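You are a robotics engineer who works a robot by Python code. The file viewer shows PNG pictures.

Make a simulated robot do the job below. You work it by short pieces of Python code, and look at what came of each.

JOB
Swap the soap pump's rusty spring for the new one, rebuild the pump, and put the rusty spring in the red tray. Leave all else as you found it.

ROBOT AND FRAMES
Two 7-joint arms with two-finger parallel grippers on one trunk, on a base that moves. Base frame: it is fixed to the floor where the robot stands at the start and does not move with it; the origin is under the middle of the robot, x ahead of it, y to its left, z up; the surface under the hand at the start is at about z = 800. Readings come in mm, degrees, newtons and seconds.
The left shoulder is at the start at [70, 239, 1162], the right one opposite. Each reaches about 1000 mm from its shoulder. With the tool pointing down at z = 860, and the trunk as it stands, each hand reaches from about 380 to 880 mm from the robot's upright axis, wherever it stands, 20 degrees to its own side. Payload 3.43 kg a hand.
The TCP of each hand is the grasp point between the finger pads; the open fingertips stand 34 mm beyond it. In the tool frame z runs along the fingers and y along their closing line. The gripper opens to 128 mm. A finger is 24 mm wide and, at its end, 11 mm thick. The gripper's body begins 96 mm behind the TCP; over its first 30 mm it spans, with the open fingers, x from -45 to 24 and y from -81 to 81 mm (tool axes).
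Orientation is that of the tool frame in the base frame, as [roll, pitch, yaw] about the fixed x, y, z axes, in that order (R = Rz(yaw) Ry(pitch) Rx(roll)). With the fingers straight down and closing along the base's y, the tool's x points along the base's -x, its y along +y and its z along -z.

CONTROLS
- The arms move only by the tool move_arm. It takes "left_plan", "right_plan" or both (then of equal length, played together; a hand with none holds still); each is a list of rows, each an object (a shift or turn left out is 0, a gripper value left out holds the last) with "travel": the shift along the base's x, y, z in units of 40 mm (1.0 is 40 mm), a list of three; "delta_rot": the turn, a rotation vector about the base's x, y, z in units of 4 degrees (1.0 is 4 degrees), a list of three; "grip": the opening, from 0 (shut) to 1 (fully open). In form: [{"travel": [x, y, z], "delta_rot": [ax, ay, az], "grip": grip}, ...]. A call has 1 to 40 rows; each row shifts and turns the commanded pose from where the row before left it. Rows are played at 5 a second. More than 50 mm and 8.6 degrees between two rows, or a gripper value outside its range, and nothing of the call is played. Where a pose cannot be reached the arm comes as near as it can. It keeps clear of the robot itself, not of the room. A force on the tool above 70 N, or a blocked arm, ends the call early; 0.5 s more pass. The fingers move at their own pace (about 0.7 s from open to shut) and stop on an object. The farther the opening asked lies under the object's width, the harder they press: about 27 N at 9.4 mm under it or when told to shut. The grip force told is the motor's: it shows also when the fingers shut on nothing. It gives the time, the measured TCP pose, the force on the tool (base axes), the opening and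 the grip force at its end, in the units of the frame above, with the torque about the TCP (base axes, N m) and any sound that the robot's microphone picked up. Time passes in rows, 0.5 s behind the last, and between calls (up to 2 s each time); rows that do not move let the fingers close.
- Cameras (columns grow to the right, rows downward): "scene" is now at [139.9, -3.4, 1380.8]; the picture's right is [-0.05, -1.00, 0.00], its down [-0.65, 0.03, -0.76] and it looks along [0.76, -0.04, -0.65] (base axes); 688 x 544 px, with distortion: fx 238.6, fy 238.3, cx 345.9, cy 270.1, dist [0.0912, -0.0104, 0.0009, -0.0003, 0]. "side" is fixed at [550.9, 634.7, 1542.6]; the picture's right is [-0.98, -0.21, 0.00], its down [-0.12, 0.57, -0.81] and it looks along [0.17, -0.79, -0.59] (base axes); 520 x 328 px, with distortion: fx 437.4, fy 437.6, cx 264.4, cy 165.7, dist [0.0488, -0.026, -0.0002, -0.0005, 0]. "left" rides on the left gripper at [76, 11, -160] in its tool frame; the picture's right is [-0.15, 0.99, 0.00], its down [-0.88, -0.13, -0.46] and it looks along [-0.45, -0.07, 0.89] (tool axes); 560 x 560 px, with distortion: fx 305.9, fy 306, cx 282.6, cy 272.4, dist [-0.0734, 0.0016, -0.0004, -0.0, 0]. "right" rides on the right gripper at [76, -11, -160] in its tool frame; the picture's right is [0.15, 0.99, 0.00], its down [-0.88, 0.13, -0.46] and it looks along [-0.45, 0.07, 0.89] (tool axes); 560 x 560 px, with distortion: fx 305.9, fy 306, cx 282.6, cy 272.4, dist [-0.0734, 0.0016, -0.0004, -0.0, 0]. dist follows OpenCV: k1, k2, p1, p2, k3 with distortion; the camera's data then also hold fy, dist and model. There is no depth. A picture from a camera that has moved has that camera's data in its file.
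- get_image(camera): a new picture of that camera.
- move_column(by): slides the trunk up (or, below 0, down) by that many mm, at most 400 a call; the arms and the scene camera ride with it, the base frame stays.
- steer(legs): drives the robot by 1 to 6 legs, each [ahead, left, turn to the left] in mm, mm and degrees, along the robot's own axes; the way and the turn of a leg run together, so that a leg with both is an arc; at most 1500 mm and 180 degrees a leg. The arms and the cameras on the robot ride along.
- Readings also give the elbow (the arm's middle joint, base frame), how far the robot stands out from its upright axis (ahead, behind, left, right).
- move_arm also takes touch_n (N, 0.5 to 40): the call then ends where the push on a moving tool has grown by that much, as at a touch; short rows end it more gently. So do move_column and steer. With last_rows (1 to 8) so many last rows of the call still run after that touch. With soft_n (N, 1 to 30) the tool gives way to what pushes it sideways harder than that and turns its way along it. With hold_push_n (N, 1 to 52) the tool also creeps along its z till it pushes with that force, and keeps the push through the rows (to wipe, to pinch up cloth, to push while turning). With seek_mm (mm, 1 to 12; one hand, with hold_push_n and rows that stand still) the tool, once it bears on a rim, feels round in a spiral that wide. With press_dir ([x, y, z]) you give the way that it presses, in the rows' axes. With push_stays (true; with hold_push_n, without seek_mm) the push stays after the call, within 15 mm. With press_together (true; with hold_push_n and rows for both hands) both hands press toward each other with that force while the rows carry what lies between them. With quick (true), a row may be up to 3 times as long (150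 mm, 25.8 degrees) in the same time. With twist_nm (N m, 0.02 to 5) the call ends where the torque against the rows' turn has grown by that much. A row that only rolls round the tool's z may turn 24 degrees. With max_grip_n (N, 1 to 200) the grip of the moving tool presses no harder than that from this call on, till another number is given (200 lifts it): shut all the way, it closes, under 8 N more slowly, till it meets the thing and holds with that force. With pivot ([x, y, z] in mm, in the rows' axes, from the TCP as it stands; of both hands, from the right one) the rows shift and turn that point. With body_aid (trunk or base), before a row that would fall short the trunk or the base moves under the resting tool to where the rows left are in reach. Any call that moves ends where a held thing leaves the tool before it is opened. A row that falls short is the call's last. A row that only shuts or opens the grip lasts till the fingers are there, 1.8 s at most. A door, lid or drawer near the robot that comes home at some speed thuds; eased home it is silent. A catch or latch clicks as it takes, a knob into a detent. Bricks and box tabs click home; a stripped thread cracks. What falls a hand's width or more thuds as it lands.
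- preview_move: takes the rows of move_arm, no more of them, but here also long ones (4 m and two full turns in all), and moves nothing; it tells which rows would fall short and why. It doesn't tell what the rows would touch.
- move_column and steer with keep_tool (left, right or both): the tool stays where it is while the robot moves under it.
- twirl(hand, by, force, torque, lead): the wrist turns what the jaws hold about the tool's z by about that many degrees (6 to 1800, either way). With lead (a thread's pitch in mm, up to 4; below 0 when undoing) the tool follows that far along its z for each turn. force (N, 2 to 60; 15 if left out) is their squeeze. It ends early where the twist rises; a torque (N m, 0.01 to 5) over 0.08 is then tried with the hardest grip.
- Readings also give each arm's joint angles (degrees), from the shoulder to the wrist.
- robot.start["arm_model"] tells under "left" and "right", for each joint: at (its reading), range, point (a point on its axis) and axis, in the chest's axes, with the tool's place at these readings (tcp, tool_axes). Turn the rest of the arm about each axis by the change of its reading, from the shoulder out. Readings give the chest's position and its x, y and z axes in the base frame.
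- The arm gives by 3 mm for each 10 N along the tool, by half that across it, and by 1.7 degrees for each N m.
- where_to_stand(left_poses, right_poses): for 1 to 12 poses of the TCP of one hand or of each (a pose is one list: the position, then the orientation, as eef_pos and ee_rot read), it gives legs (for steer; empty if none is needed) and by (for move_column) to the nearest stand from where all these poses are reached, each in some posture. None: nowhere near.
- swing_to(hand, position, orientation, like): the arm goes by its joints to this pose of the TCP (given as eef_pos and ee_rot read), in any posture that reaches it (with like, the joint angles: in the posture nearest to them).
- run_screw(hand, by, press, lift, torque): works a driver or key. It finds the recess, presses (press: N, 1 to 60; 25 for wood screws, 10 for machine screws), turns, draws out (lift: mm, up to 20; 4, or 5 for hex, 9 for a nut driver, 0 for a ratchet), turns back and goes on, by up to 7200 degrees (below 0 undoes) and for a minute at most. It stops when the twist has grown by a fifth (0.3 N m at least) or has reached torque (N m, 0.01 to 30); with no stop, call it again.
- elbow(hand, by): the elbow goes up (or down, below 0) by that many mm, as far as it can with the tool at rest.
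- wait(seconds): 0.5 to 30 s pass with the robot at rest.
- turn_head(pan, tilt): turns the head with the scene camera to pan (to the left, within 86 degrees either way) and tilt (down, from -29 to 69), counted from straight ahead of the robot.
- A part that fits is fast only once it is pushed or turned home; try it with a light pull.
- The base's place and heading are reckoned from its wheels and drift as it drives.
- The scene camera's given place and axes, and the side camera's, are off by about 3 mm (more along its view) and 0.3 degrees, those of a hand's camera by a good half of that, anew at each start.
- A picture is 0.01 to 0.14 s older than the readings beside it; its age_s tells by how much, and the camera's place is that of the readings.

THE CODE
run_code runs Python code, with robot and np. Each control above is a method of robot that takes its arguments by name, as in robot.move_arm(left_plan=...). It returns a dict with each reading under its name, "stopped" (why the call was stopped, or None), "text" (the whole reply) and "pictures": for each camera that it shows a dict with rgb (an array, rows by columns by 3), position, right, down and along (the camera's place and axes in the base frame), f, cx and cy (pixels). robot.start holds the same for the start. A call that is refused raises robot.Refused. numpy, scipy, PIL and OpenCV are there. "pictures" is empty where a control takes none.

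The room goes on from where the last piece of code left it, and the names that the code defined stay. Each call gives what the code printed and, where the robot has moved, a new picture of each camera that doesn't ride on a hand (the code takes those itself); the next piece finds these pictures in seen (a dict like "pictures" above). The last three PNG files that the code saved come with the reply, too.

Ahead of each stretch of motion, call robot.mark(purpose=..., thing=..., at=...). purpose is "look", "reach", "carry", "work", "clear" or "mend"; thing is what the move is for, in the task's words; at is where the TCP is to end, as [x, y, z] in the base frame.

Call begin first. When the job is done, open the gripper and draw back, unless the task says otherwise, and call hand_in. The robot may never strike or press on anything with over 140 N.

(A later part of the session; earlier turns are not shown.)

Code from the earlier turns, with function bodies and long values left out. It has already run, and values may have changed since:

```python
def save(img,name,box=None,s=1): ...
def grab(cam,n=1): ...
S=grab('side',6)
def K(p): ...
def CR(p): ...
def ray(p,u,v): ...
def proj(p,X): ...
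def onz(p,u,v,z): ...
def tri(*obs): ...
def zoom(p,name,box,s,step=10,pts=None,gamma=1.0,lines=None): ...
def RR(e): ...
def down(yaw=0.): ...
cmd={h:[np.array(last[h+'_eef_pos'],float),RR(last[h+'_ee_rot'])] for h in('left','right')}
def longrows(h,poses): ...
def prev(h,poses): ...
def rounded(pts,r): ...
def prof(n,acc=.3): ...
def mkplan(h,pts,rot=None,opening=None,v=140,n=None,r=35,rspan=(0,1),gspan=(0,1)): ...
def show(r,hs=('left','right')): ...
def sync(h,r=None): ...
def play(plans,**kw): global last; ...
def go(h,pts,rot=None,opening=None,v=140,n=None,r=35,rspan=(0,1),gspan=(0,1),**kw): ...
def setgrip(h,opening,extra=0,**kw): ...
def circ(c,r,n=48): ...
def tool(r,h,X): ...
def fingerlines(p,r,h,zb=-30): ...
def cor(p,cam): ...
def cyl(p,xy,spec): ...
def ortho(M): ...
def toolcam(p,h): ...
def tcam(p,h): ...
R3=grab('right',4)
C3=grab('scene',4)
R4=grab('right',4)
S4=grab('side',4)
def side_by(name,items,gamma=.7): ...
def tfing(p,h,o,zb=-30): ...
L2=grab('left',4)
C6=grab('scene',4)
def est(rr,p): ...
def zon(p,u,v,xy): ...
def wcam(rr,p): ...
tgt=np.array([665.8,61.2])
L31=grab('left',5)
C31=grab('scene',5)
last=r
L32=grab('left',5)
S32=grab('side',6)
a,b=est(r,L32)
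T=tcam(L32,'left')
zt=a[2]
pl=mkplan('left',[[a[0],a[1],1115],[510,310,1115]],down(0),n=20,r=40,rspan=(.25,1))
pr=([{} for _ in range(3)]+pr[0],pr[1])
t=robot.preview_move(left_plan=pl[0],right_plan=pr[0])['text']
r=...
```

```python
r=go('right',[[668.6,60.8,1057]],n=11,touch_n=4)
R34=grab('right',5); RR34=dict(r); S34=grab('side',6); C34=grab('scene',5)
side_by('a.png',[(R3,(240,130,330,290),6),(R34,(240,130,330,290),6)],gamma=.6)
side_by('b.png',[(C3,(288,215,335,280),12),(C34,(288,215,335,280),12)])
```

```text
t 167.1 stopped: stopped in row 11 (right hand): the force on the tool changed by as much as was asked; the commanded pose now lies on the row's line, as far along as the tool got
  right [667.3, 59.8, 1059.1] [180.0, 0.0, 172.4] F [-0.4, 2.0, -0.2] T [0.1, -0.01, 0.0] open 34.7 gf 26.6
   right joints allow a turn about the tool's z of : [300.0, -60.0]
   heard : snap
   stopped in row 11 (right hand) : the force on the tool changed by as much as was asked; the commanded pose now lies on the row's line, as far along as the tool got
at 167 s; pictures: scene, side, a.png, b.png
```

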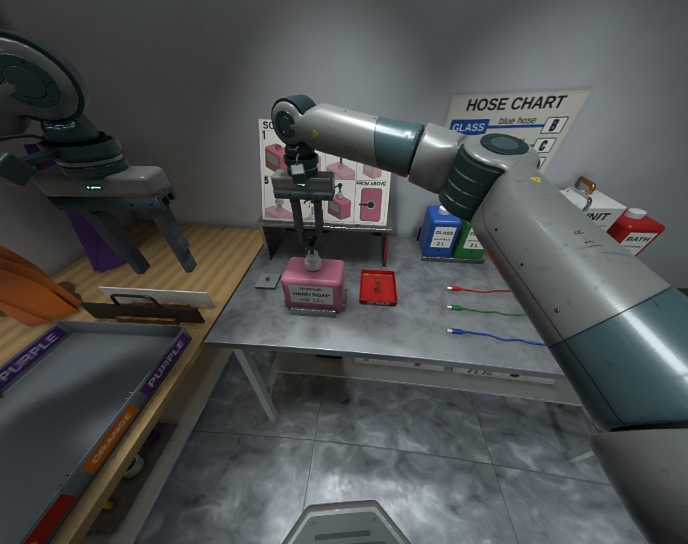

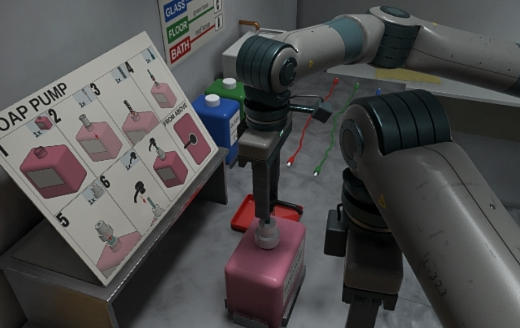

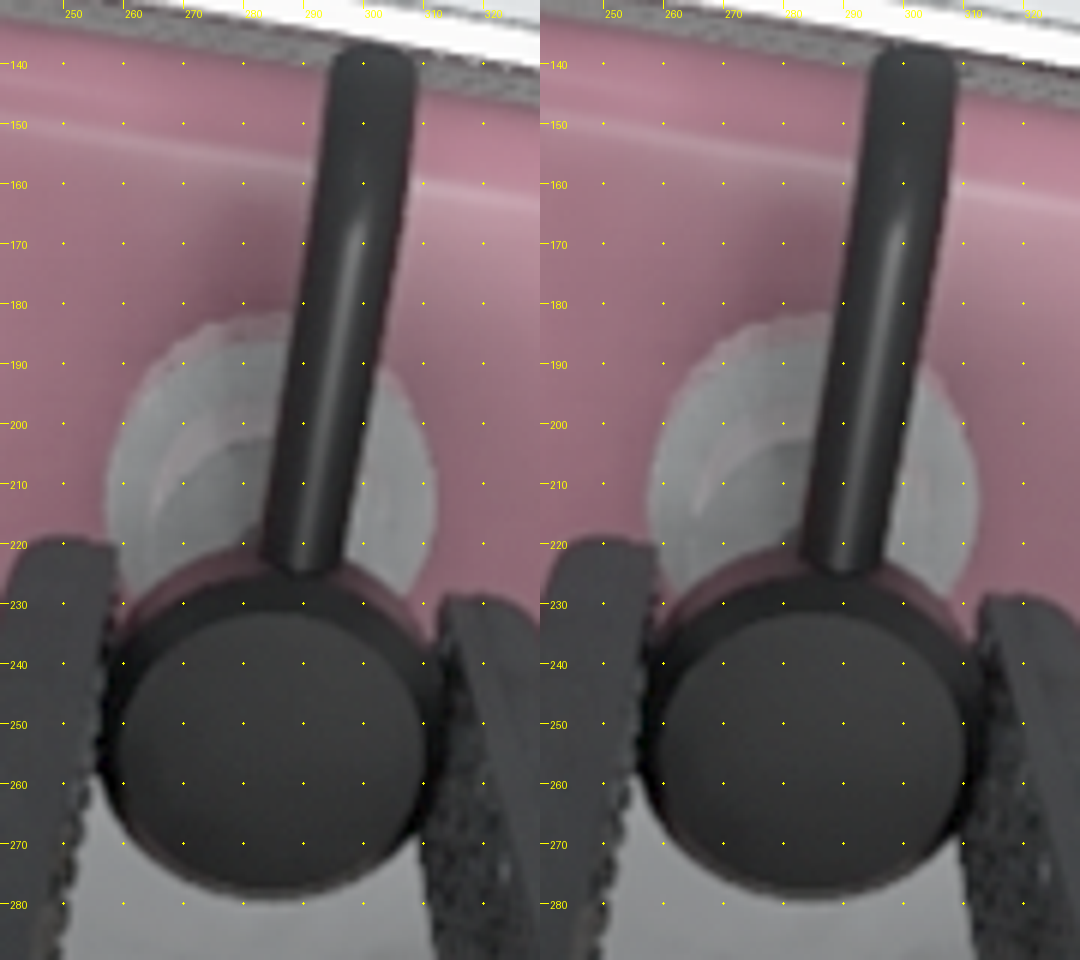

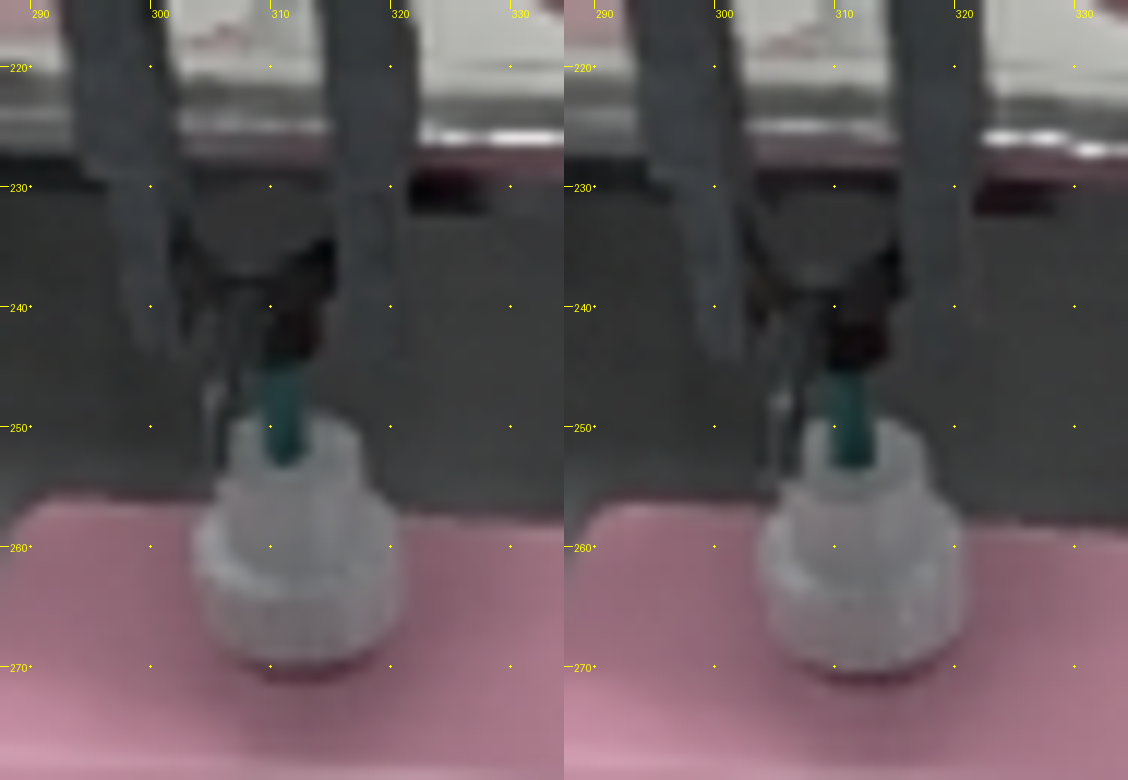

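```python
robot.mark(purpose='work',thing='pump head',at=[668,60.3,1061])
p=cmd['right'][0]
rows=[{'travel':[0,0,0.3/40]} for _ in range(18)]
r=play({'right':(rows,(p+[0,0,5.4],cmd['right'][1],None))},touch_n=2.2)
R35=grab('right',5); S35=grab('side',6); C35=grab('scene',5)
print(R35['position'],R34['position'])
side_by('b.png',[(S34,(245,180,310,255),9),(S35,(245,180,310,255),9)])
```

```text
t 169.4 stopped: stopped in row 9 (right hand): the force on the tool changed by as much as was asked; the commanded pose now lies on the row's line, as far along as the tool got
  right [668.5, 61.1, 1059.4] [-179.9, 0.0, 172.3] F [-0.4, -0.5, -0.9] T [0.0, 0.0, 0.0] open 34.7 gf 27.3
   right joints allow a turn about the tool's z of : [300.0, -60.0]
   stopped in row 9 (right hand) : the force on the tool changed by as much as was asked; the commanded pose now lies on the row's line, as far along as the tool got
[ 592.3   60.5 1219.1] [ 592.1   60.3 1217.9]
at 169 s; pictures: scene, side, b.png
```

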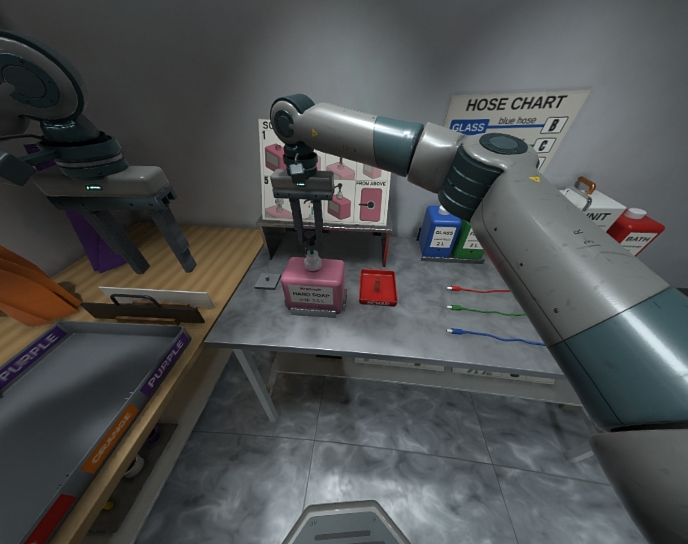

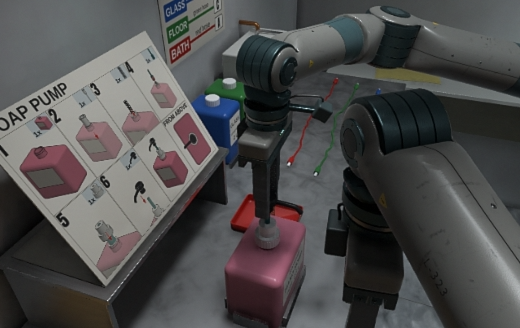

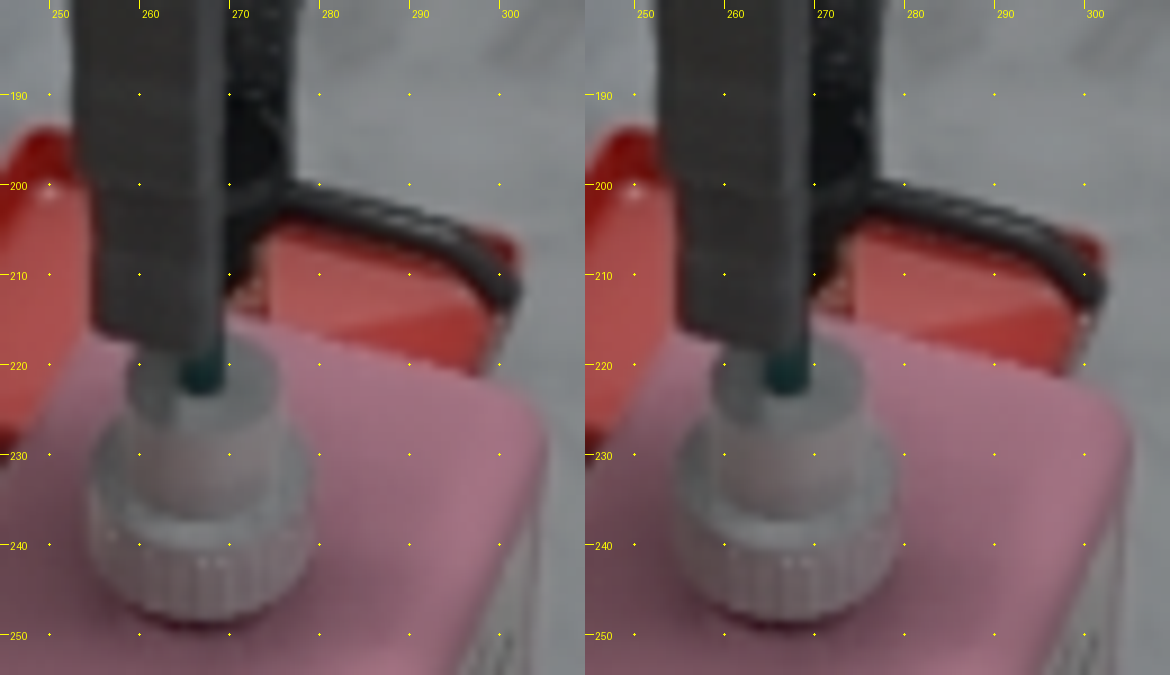

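```python
robot.mark(purpose='clear',thing='pump head',at=[540,-200,1115])
r=setgrip('right',60)
p=cmd['right'][0]
r=go('right',[[p[0],p[1],1125],[540,-200,1115]],v=160,r=30)
SF=grab('side',6); CF=grab('scene',6); RF=grab('right',4)
side_by('a.png',[(S,(220,180,315,328),6),(SF,(220,180,315,328),6)])
zoom(CF,'b.png',(225,215,410,340),6,step=0,gamma=.75)
d=np.abs(SF['rgb'].astype(float)-S['rgb'].astype(float)).max(2)
save(np.clip(d*4,0,255),'c.png',None,2)
```

```text
t 170.1 stopped: None
  right [668.2, 60.6, 1059.5] [-179.9, -0.1, 172.3] F [0.0, -0.3, -0.6] T [0.04, -0.01, 0.02] open 59.5 gf 0.1
   left_mean force : [-0.01, -0.08, -0.23]
   right_mean force : [-0.3, -0.11, -0.05]
   right joints allow a turn about the tool's z of : [300.0, -60.0]
t 174.3 stopped: None
  right [539.1, -201.2, 1116.7] [-179.9, -0.1, 172.3] F [-0.2, 0.4, 0.8] T [-0.03, -0.02, -0.02] open 59.5 gf 0.0
   right joints allow a turn about the tool's z of : [300.0, -70.0]
at 174 s; pictures: scene, side, a.png, b.png, c.png
```

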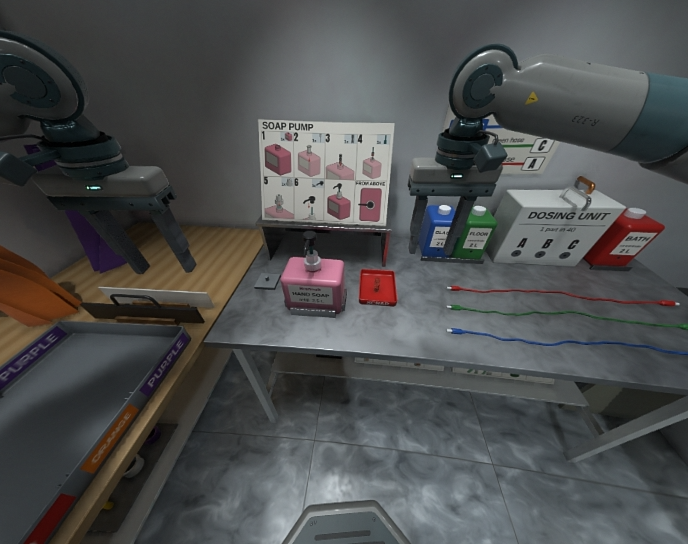

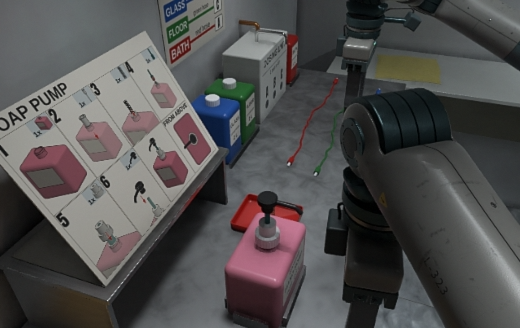

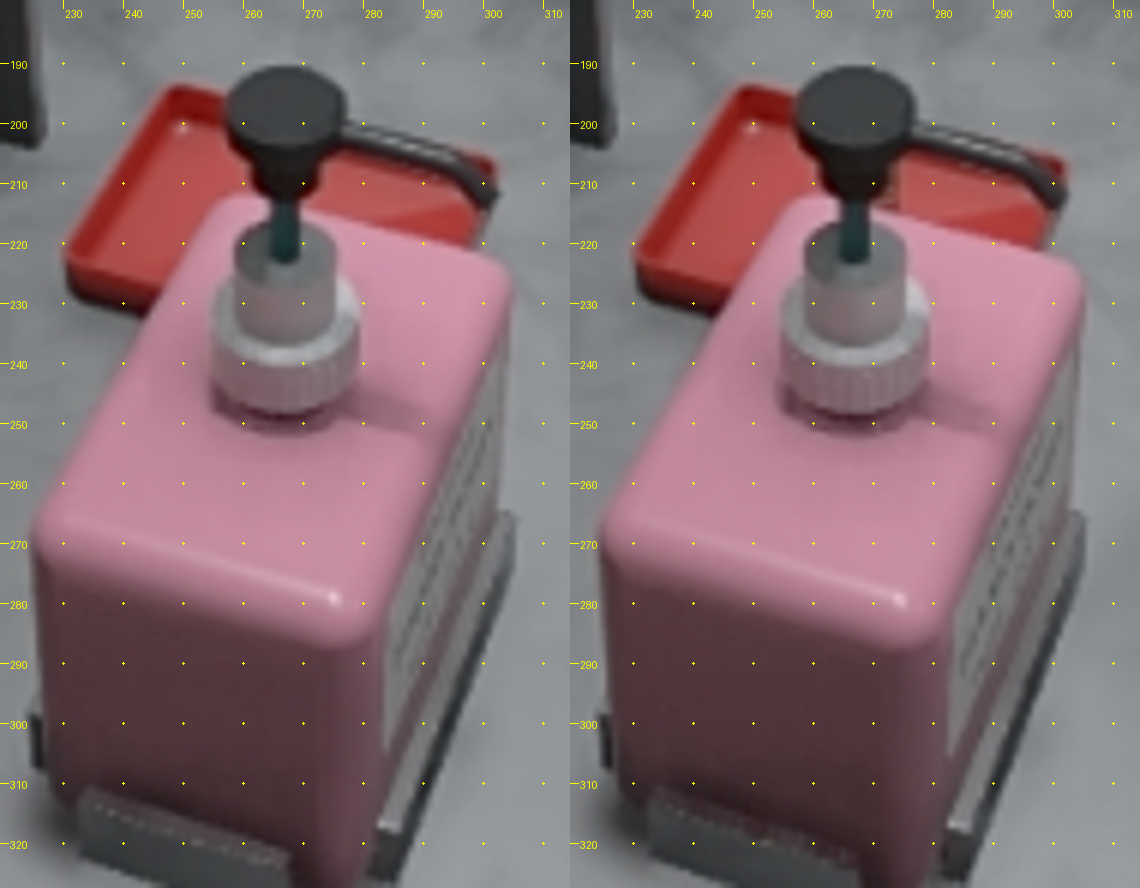

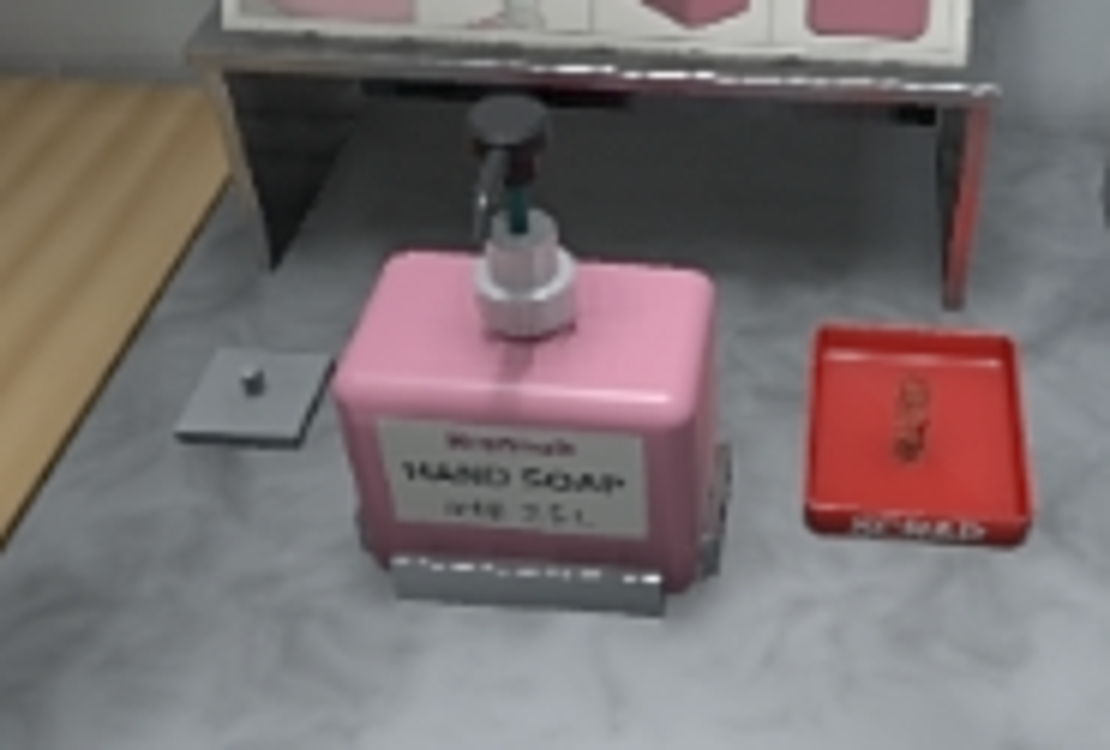

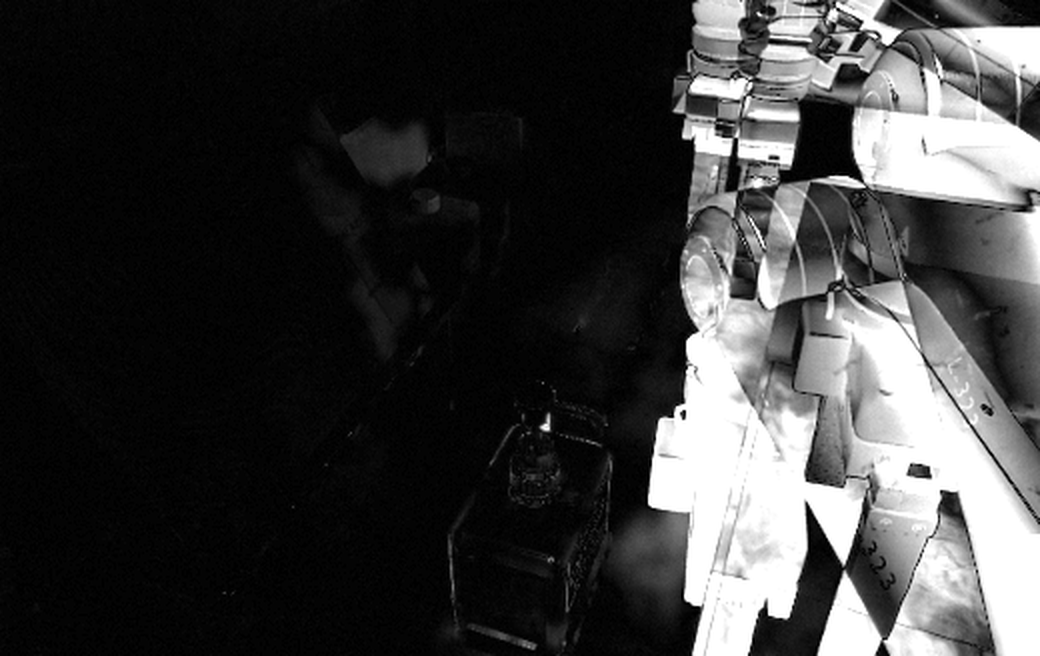

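Request:
hand_in()

```text
Handed in.
```

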